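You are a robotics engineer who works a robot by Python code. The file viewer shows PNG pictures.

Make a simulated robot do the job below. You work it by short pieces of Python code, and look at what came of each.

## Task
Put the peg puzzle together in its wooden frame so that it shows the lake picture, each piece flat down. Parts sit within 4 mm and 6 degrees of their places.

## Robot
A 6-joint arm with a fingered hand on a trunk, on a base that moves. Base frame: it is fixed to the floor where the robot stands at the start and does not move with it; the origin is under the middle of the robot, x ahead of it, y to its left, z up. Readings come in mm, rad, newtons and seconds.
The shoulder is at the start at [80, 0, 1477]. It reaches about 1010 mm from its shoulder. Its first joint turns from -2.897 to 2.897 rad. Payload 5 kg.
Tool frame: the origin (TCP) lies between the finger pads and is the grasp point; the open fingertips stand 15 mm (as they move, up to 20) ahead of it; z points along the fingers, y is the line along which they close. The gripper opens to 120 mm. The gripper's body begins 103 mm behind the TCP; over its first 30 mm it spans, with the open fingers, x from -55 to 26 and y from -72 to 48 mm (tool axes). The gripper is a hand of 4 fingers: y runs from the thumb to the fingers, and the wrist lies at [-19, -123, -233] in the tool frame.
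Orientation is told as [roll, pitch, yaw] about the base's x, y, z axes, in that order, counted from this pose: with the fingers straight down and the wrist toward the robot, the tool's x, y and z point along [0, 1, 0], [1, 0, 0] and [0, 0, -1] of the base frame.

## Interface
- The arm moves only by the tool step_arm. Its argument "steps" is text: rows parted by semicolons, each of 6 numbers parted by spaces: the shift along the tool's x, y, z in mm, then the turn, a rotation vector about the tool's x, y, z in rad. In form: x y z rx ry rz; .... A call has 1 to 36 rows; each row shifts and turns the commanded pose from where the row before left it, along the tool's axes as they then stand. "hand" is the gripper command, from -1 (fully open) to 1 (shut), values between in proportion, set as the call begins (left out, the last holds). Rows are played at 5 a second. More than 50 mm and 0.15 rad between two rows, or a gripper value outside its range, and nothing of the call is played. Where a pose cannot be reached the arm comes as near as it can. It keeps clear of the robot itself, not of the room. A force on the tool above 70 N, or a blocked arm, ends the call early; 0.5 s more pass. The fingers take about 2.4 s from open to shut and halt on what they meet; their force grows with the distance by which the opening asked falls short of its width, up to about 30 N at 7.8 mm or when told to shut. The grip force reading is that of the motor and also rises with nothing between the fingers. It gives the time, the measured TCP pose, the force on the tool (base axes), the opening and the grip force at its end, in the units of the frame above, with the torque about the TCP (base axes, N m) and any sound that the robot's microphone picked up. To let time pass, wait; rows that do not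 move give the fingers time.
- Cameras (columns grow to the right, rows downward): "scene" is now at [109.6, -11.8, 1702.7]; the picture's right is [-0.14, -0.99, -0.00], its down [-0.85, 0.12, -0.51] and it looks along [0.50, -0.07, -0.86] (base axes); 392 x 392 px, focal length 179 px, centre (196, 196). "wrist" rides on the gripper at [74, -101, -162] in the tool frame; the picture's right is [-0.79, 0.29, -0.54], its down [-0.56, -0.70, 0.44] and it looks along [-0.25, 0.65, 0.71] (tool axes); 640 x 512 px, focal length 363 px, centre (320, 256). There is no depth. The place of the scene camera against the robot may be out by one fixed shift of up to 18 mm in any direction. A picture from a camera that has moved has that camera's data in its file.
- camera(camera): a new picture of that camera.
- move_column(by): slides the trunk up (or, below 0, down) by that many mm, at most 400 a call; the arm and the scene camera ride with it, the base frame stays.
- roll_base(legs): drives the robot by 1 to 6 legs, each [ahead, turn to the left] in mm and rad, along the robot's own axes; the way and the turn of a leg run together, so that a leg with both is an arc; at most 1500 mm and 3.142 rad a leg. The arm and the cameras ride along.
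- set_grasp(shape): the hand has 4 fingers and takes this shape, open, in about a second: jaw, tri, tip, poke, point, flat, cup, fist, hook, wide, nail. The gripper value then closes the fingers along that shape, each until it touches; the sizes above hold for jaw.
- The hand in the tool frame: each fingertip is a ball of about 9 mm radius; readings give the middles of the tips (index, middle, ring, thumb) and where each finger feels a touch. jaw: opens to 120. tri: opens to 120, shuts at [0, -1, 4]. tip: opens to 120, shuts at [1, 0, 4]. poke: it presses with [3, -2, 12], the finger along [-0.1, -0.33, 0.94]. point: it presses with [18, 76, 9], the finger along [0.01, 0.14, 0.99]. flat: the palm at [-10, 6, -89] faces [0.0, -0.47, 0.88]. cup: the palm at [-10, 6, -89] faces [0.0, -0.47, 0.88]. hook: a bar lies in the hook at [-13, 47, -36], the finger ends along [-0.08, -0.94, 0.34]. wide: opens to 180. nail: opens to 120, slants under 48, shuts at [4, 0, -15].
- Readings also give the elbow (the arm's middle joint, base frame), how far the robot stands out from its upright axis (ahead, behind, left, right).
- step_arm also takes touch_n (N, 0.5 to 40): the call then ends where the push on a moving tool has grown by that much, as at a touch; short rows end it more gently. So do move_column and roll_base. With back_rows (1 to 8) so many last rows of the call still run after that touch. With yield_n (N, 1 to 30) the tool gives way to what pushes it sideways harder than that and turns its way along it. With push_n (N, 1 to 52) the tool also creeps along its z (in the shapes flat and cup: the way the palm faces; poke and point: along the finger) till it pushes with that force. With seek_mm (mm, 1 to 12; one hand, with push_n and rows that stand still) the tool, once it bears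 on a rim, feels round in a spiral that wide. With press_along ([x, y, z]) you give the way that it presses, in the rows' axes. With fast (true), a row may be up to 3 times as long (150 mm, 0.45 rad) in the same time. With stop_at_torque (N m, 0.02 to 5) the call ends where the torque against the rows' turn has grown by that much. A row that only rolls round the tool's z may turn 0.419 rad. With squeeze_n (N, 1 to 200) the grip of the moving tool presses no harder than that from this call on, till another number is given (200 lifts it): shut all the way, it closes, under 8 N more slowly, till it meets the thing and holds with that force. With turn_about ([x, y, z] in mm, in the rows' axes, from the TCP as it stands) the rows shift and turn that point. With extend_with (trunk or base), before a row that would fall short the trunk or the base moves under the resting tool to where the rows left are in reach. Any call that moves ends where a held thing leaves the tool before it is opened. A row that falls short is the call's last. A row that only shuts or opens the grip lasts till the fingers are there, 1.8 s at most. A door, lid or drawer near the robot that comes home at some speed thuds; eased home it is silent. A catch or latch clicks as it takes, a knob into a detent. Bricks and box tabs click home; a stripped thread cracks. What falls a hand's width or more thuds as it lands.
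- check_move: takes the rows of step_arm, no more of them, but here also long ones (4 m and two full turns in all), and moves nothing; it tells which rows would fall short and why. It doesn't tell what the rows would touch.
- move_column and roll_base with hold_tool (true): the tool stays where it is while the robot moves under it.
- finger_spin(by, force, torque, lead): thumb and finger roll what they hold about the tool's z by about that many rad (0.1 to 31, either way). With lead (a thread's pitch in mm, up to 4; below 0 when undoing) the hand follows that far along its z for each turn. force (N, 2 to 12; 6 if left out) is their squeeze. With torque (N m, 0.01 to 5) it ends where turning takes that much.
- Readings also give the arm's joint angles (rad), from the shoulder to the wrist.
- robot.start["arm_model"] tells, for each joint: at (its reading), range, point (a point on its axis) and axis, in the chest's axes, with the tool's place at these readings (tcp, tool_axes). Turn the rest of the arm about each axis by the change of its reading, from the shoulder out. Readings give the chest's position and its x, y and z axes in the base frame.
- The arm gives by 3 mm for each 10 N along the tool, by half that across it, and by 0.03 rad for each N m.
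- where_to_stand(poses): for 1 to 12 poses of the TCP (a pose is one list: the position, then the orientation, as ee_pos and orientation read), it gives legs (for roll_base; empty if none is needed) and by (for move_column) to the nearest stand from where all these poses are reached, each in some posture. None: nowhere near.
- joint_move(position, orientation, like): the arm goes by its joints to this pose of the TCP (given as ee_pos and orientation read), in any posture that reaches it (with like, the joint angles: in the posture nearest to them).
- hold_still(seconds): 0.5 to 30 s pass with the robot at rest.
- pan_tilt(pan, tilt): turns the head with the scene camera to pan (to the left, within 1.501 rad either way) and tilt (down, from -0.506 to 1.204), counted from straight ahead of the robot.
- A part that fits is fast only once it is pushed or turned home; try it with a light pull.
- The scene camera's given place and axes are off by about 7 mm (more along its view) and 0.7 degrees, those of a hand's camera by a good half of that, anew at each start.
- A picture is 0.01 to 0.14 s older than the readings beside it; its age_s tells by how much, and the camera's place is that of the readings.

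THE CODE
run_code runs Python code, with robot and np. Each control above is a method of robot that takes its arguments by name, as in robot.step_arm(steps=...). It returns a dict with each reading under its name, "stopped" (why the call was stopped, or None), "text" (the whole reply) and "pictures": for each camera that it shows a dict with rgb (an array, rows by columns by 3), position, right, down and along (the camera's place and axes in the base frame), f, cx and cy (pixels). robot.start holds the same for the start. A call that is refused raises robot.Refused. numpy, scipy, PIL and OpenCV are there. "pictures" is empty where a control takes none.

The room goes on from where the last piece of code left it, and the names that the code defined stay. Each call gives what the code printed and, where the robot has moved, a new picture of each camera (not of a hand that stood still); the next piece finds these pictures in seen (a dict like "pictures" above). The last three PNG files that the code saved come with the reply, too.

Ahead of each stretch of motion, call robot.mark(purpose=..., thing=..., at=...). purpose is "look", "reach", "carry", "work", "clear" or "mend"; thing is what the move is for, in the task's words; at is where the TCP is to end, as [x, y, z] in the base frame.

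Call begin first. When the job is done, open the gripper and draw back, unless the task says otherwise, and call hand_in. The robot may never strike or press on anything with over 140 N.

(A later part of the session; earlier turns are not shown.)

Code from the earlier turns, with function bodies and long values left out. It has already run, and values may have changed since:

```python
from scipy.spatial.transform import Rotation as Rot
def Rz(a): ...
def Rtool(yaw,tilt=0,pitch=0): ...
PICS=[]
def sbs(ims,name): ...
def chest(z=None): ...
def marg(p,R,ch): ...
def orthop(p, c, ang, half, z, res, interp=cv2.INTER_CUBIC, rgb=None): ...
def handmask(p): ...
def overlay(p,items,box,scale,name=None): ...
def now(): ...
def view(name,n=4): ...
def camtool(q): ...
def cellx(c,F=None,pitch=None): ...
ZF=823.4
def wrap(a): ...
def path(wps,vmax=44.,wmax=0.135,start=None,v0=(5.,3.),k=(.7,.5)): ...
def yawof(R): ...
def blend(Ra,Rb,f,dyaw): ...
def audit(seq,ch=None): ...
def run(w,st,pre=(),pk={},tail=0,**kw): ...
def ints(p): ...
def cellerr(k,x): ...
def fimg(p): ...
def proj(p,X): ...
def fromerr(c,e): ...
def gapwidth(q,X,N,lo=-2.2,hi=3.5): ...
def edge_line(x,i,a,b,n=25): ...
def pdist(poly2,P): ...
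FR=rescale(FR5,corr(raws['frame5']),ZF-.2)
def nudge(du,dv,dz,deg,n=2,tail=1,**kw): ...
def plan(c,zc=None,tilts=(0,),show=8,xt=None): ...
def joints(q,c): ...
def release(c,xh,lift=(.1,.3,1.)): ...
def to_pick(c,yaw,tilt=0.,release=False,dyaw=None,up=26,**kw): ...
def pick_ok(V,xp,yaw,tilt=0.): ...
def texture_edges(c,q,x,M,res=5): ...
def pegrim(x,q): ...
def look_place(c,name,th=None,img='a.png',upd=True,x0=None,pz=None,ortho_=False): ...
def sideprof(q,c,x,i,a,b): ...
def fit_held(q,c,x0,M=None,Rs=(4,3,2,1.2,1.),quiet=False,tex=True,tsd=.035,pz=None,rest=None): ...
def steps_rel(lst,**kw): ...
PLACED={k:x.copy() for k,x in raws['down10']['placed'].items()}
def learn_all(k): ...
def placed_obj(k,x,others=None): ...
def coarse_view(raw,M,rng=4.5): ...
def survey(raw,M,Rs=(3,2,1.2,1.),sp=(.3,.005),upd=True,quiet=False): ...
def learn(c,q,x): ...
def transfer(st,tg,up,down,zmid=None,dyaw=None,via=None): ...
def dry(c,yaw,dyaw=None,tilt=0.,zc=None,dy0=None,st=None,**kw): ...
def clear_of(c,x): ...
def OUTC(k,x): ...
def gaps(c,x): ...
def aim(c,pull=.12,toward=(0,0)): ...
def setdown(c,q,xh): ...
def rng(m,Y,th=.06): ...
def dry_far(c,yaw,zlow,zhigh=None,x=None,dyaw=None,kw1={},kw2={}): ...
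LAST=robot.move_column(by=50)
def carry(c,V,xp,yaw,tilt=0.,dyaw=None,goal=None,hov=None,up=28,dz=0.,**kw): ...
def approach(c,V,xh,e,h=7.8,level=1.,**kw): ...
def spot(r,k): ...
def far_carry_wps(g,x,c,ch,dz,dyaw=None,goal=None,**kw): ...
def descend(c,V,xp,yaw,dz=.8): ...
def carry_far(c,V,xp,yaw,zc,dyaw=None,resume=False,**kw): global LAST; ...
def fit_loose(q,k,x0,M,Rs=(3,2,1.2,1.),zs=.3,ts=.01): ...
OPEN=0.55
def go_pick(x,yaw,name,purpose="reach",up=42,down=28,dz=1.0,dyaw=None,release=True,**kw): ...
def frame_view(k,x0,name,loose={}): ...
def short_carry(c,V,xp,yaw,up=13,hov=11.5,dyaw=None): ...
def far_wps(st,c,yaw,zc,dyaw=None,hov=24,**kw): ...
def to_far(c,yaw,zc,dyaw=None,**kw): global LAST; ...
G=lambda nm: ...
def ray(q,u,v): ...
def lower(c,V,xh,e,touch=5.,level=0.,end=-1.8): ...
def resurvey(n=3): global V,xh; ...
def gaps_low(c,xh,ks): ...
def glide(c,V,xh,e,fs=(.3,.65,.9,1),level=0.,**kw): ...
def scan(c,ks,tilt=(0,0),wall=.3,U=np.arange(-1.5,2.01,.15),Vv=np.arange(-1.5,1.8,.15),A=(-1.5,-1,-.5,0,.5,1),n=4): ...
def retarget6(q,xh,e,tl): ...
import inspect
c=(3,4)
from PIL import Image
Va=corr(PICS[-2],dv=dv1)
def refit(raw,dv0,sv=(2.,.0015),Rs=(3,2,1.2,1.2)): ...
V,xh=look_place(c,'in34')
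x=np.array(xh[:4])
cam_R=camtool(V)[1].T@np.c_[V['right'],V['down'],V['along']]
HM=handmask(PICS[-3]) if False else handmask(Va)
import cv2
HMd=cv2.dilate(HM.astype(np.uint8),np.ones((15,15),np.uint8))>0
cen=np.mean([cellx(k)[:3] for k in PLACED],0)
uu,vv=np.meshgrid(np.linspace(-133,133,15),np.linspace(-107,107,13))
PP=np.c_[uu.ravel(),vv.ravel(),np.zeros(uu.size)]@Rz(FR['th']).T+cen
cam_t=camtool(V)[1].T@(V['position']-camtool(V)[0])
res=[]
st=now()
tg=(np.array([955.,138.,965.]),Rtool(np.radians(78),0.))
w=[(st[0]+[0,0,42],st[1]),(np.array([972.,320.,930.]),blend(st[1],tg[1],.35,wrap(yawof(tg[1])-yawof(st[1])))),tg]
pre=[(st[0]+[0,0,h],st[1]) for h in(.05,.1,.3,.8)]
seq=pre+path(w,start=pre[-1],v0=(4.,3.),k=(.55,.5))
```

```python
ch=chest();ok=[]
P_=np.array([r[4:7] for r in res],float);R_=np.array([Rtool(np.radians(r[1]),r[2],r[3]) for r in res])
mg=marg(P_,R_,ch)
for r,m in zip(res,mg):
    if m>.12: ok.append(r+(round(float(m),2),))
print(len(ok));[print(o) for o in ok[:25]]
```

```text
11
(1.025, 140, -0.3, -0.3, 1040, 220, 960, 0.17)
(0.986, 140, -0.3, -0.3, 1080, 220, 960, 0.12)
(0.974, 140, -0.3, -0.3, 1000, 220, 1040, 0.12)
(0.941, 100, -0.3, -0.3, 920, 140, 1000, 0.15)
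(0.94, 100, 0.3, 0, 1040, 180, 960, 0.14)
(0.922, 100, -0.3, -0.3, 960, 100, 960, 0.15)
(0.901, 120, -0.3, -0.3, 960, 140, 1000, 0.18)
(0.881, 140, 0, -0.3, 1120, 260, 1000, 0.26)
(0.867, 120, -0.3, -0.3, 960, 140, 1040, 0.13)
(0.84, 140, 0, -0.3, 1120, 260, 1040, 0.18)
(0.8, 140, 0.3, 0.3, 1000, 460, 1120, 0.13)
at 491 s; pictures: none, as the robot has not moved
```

```python
st=now();res2=[]
G=np.array(np.meshgrid(np.arange(780,1130,20),np.arange(0,420,20),np.arange(900,1090,20),indexing='ij')).reshape(3,-1).T.astype(float)
PPc=PP[[0,7,14,90,104,180,187,194,3,11,183,191,45,59,135,149,97]]
for yaw in (50,62,75,88,100,112):
 for tilt in (-.45,-.3,-.15,0,.15,.3):
  for pitch in (-.45,-.3,-.15,0,.15,.3):
   R=Rtool(np.radians(yaw),tilt,pitch);RC=R@cam_R
   Q=(PPc[None]-(G+R@cam_t)[:,None])@RC
   uv=Q[...,:2]/Q[...,2:]*363+[320,256]
   g=(Q[...,2].min(1)>50)&(uv[...,0].min(1)>4)&(uv[...,0].max(1)<636)&(uv[...,1].min(1)>4)&(uv[...,1].max(1)<508)
   idx=np.where(g)[0]
   idx=[i for i in idx if not HMd[uv[i,:,1].astype(int),uv[i,:,0].astype(int)].any()]
   if not idx: continue
   m=marg(G[idx],np.repeat(R[None],len(idx),0),ch);ang=Rot.from_matrix(R@st[1].T).magnitude()
   for i,mm in zip(idx,m):
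       if mm>.1: res2.append((round(float(np.linalg.norm(G[i]-st[0])+300*ang)),round(float(np.mean(363/Q[i,:,2])),2),yaw,tilt,pitch,G[i].tolist(),round(float(mm),2),round(float(ang),2)))
res2.sort();print(len(res2));[print(r) for r in res2[:25]]
print('best res');[print(r) for r in sorted(res2,key=lambda r:-r[1])[:12]]
```

```text
3069
(408, 1.0, 75, 0.15, -0.15, [960.0, 100.0, 920.0], 0.11, 0.31)
(416, 0.99, 75, 0.3, 0, [1000.0, 120.0, 940.0], 0.12, 0.38)
(422, 1.02, 75, 0.15, -0.15, [980.0, 80.0, 900.0], 0.13, 0.31)
(422, 1.06, 88, 0.15, 0, [1000.0, 140.0, 920.0], 0.16, 0.48)
(428, 1.07, 88, 0.3, 0.15, [1020.0, 160.0, 920.0], 0.13, 0.56)
(429, 1.0, 75, 0.3, 0, [1000.0, 100.0, 920.0], 0.15, 0.38)
(432, 1.07, 75, 0.3, 0.15, [1000.0, 100.0, 900.0], 0.11, 0.41)
(432, 1.08, 88, 0, -0.15, [980.0, 120.0, 900.0], 0.19, 0.47)
(436, 1.06, 88, 0.15, 0, [1000.0, 120.0, 900.0], 0.17, 0.48)
(437, 1.04, 88, 0, -0.15, [980.0, 120.0, 920.0], 0.17, 0.47)
(438, 0.98, 75, 0.3, -0.15, [980.0, 100.0, 920.0], 0.15, 0.41)
(441, 0.97, 88, 0.3, 0, [1020.0, 160.0, 960.0], 0.12, 0.55)
(441, 1.02, 88, 0.15, 0, [1000.0, 120.0, 920.0], 0.14, 0.48)
(441, 1.09, 88, 0.3, 0.15, [1020.0, 140.0, 900.0], 0.17, 0.56)
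(443, 1.0, 88, 0, -0.15, [980.0, 120.0, 940.0], 0.12, 0.47)
(443, 1.04, 88, 0.15, -0.15, [1000.0, 120.0, 900.0], 0.15, 0.51)
(444, 1.0, 75, 0.3, 0, [1000.0, 80.0, 900.0], 0.15, 0.38)
(444, 1.02, 88, 0.3, 0, [1020.0, 140.0, 920.0], 0.14, 0.55)
(446, 1.03, 88, 0.3, 0.15, [1020.0, 140.0, 920.0], 0.12, 0.56)
(448, 1.01, 88, 0.15, -0.15, [1000.0, 120.0, 920.0], 0.15, 0.51)
(449, 0.96, 75, 0.3, 0, [1000.0, 80.0, 920.0], 0.12, 0.38)
(450, 0.97, 88, 0.3, 0, [1020.0, 140.0, 940.0], 0.11, 0.55)
(450, 0.99, 75, 0.15, -0.3, [960.0, 80.0, 900.0], 0.17, 0.4)
(451, 1.03, 88, 0, -0.15, [980.0, 100.0, 900.0], 0.18, 0.47)
(452, 0.93, 88, 0.15, -0.15, [980.0, 140.0, 980.0], 0.13, 0.51)
best res
(516, 1.28, 112, -0.45, -0.3, [980.0, 180.0, 900.0], 0.2, 0.95)
(499, 1.26, 100, -0.45, -0.45, [940.0, 160.0, 900.0], 0.28, 0.81)
(466, 1.25, 88, -0.45, -0.45, [880.0, 180.0, 920.0], 0.22, 0.69)
(484, 1.25, 100, -0.45, -0.15, [960.0, 160.0, 900.0], 0.2, 0.77)
(469, 1.22, 100, -0.3, 0, [980.0, 160.0, 900.0], 0.12, 0.73)
(485, 1.22, 88, -0.45, -0.45, [920.0, 140.0, 900.0], 0.17, 0.69)
(523, 1.22, 112, -0.45, -0.15, [980.0, 180.0, 920.0], 0.29, 0.95)
(503, 1.21, 100, -0.45, -0.15, [980.0, 140.0, 900.0], 0.17, 0.77)
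(536, 1.21, 112, -0.45, -0.3, [1000.0, 160.0, 900.0], 0.16, 0.95)
(541, 1.21, 112, -0.45, -0.45, [980.0, 160.0, 900.0], 0.15, 0.97)
(508, 1.2, 100, -0.45, -0.45, [920.0, 160.0, 920.0], 0.35, 0.81)
(536, 1.2, 112, -0.45, -0.15, [1000.0, 160.0, 900.0], 0.21, 0.95)
at 491 s; pictures: none, as the robot has not moved
```

```python
st=now();tg=(np.array([978.,120.,924.]),Rtool(np.radians(88),0.,-.15))
w=[(st[0]+[0,0,42],st[1]),(np.array([979.,320.,910.]),blend(st[1],tg[1],.35,wrap(yawof(tg[1])-yawof(st[1])))),tg]
pre=[(st[0]+[0,0,h],st[1]) for h in(.05,.1,.3,.8)]
robot.mark(purpose="clear",thing="flowers piece",at=ints(tg[0]))
run(w,st,pre=pre,pk=dict(v0=(4.,3.),k=(.55,.5)),hand=OPEN)
Vf=view('final',8)
sbs([orthop(Vf,cen,FR['th'],160,ZF,4)],'a.png')
```

```text
rows 18 margin 0.16 q5 1.84 D 652 elbow z 922 card 235 max dq 0.18
t 497.0 pos [977.9, 120.1, 922.0] ori [-0.002, -0.154, 1.535] F [-0.9, 0.1, -0.8] open 27.5 grip 0.0 stopped None q [0.461, 0.094, 0.0, 2.262, -0.742, -1.838, 0.716] chestz 1323.3
err [ 0.248 -0.429 -2.724  2.775 -1.53  -2.843] lean [0.0006, 0.0116]
at 497 s; pictures: scene, wrist, a.png
```

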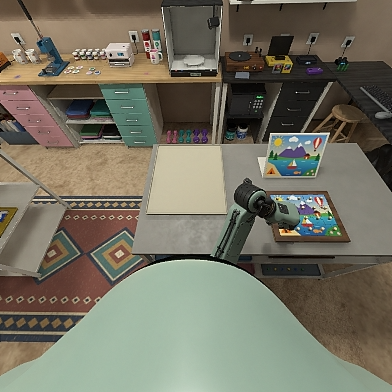

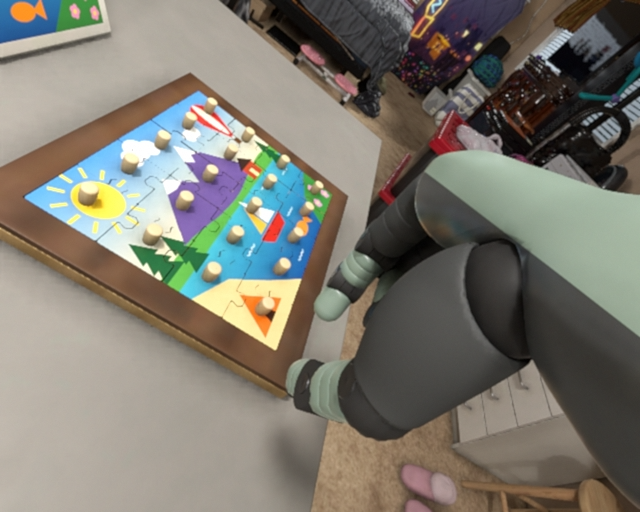

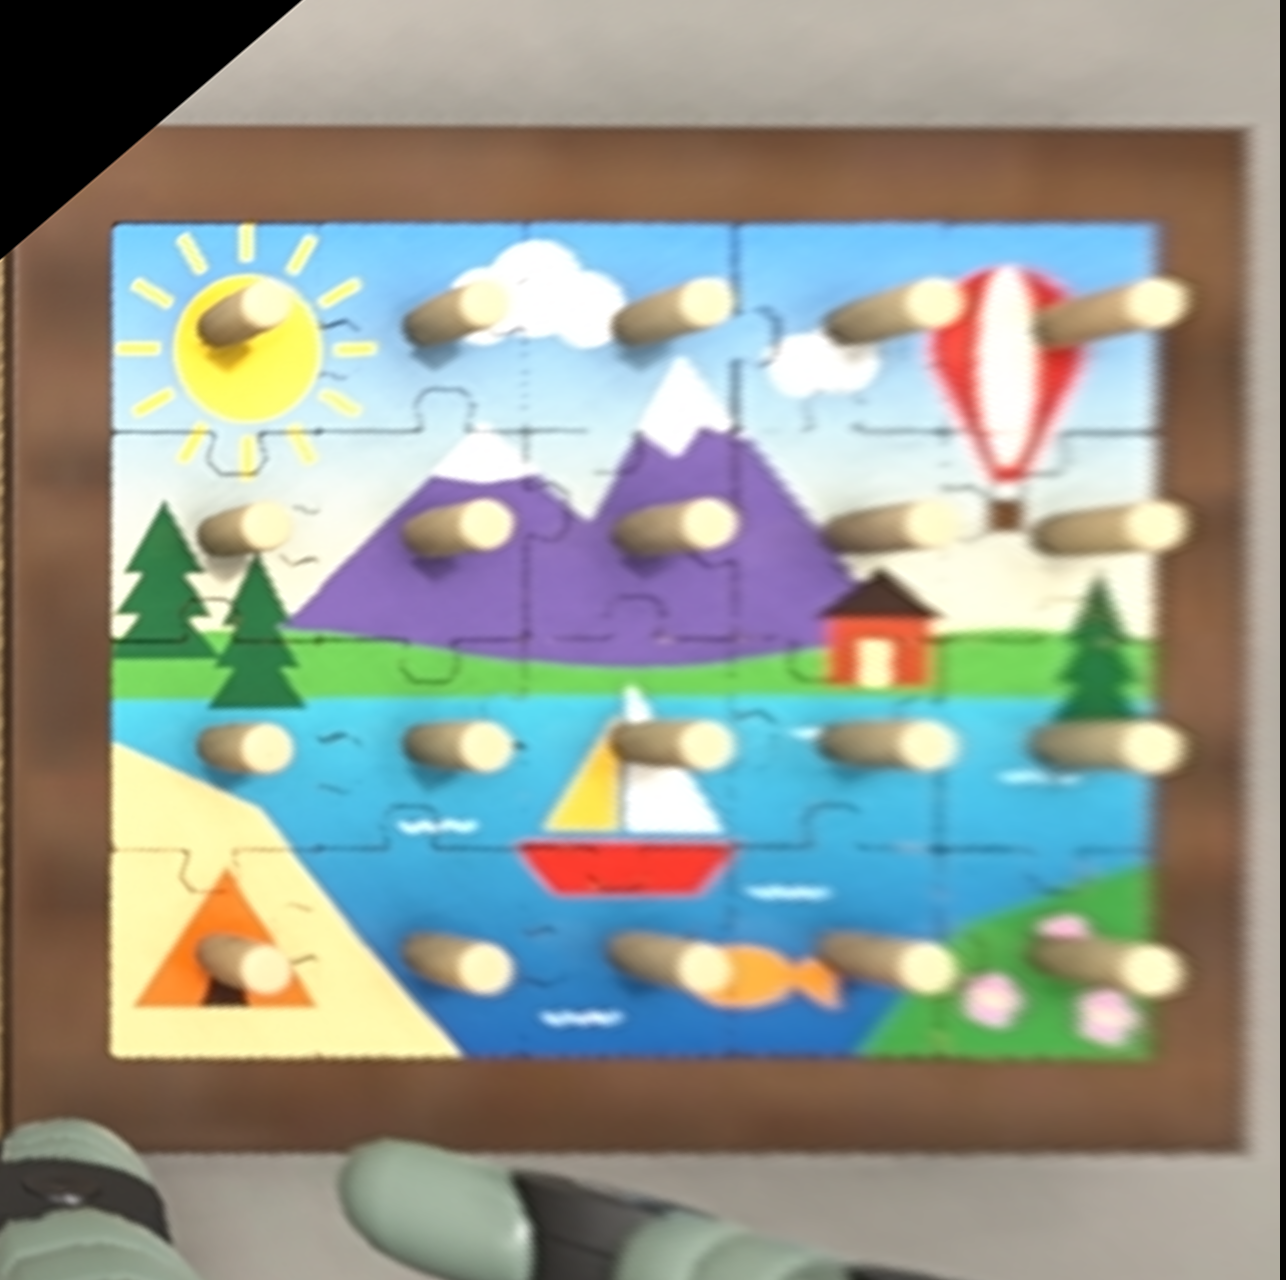

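```python
Eall=np.array([cellerr(k,PLACED[k]) for k in sorted(PLACED)])
for k,e in zip(sorted(PLACED),Eall): print(k,np.round(e[[0,1,3]],1))
print('max offset mm',np.hypot(Eall[:,0],Eall[:,1]).max(),'max deg',np.abs(Eall[:,3]).max())
sbs([overlay(Vf,[],(10,70,350,370),4.5)],'a.png')
s0=robot.start['pictures']['scene'];print(LAST['text'])
```

```text
(0, 0) [-1.   0.5  0.1]
(0, 1) [-1.5  1.  -0.3]
(0, 2) [-1.3  1.2  0.2]
(0, 3) [0.2 1.2 0.7]
(0, 4) [0.4 1.  0.2]
(1, 0) [-0.9 -0.4  0.2]
(1, 1) [-1.4  0.1  0.1]
(1, 2) [-0.5  0.6  0.6]
(1, 3) [-0.   0.8 -0.4]
(1, 4) [ 0.4  0.4 -0.6]
(2, 0) [-0.7 -0.7  0.2]
(2, 1) [-1.1 -0.5  0.7]
(2, 2) [-0.7 -0.  -0.4]
(2, 3) [-1.3  0.3 -0.8]
(2, 4) [-0.3  0.1 -0.4]
(3, 0) [-1.2 -1.3  0.4]
(3, 1) [-1.  -1.2  0.2]
(3, 2) [-1.1 -0.9  0.5]
(3, 3) [-1.5 -0.1 -0.3]
(3, 4) [-1.  -0.6  0.9]
max offset mm 1.8044607814014093 max deg 0.9302064416449973
time: 497.0
ee_pos: [977.9, 120.1, 922.0]
orientation: [-0.002, -0.154, 1.535]
ft_force: [-0.9, 0.1, -0.8]
moment: [0.01, 0.0, 0.02]
opening: 27.5
grip_force: 0.0
shape: tip
fingertips: [[1.1, 23.0, 5.0], [-11.3, -3.8, -56.1], [-33.3, -8.8, -65.8], [0.0, -23.9, 2.6]]
joint angles: [0.461, 0.094, 0.0, 2.262, -0.742, -1.838, 0.716]
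elbow: [1226.2, -179.1, 919.5]
joints allow a turn about the tool's z of: [0.349, -1.745]
trunk travel left (down, up): [-601.0, 239.0]
robot x, y, heading: [1372.3, -217.2, 3.117]
stands out: [499.0, 296.0, 338.0, 372.0]
chest position: [1374.4, -201.8, 1323.3]
chest axes: [[-0.9995, 0.0315, 0.0002], [-0.0315, -0.9994, 0.0117], [0.0006, 0.0116, 0.9999]]
head pan, tilt: [0.0, 1.0]
at 497 s; pictures: a.png
```

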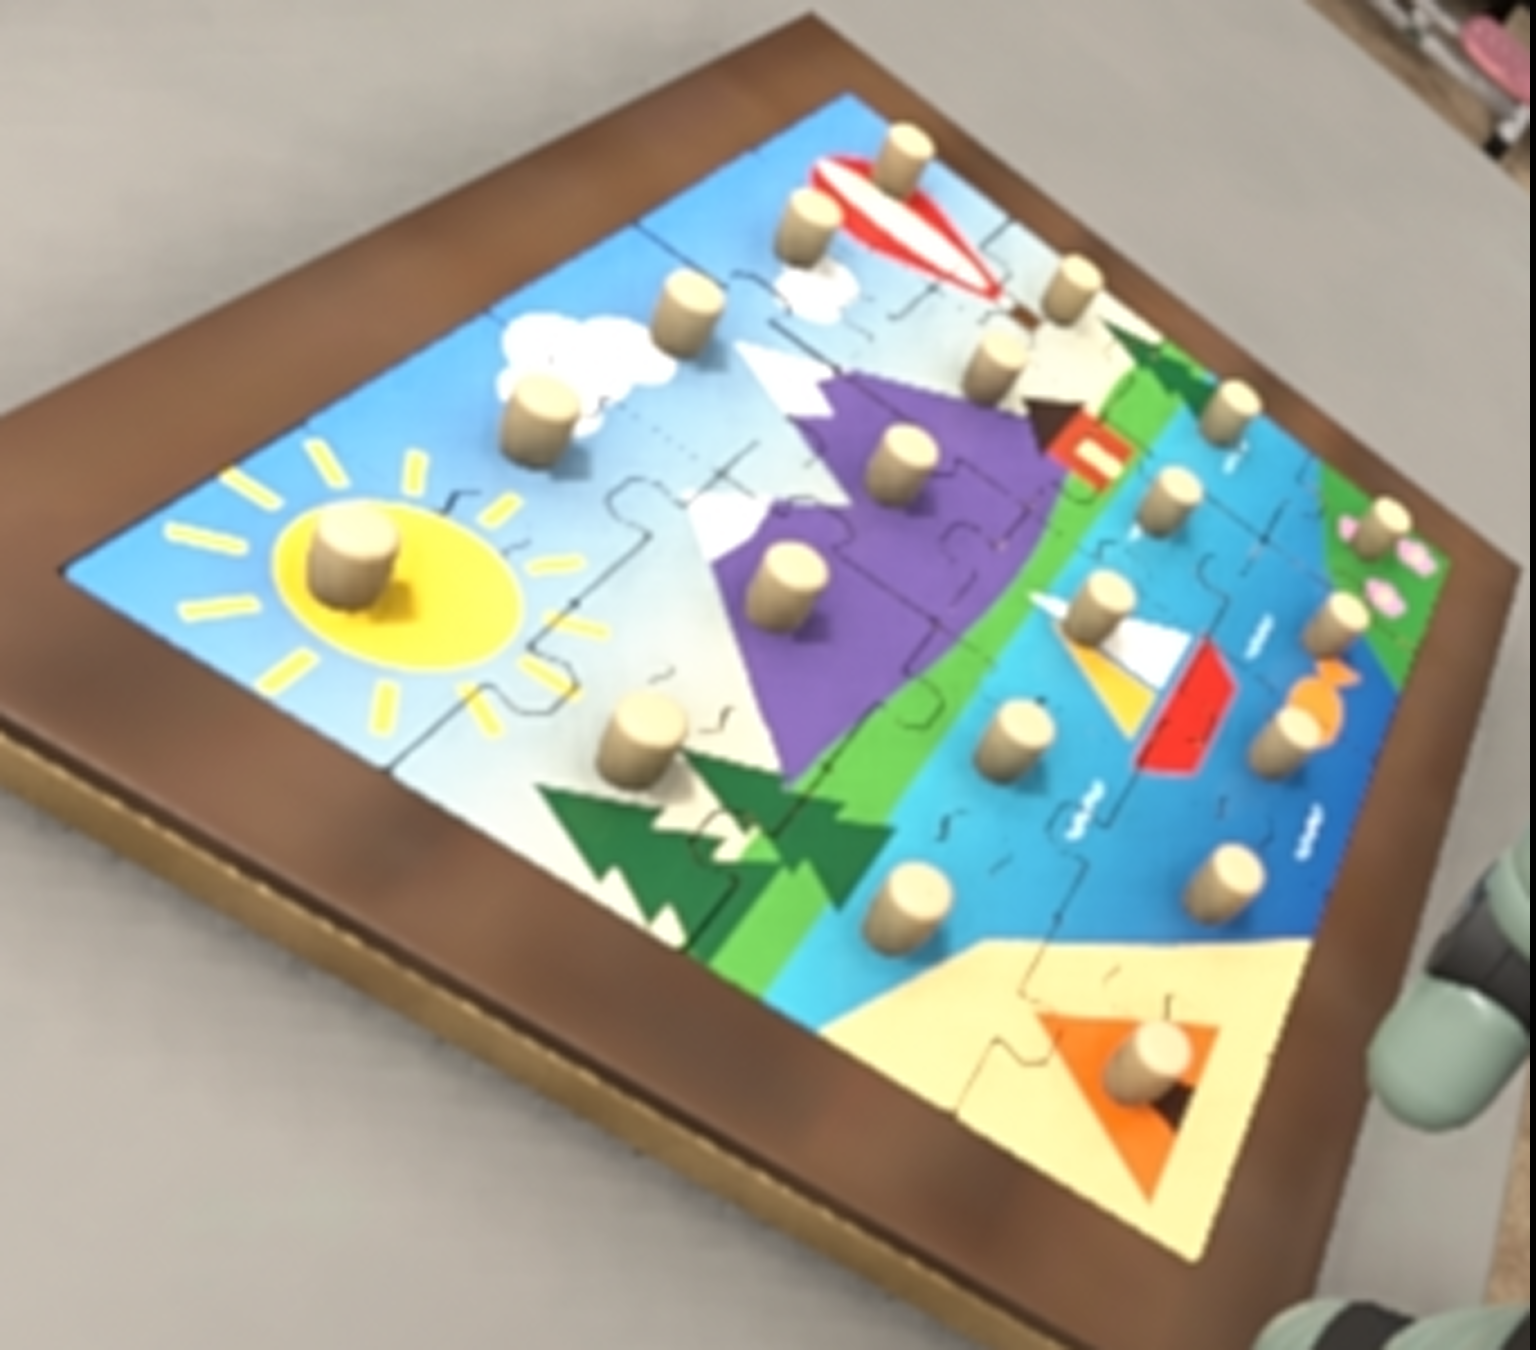

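Request:
hand_in()

```text
Handed in.
```

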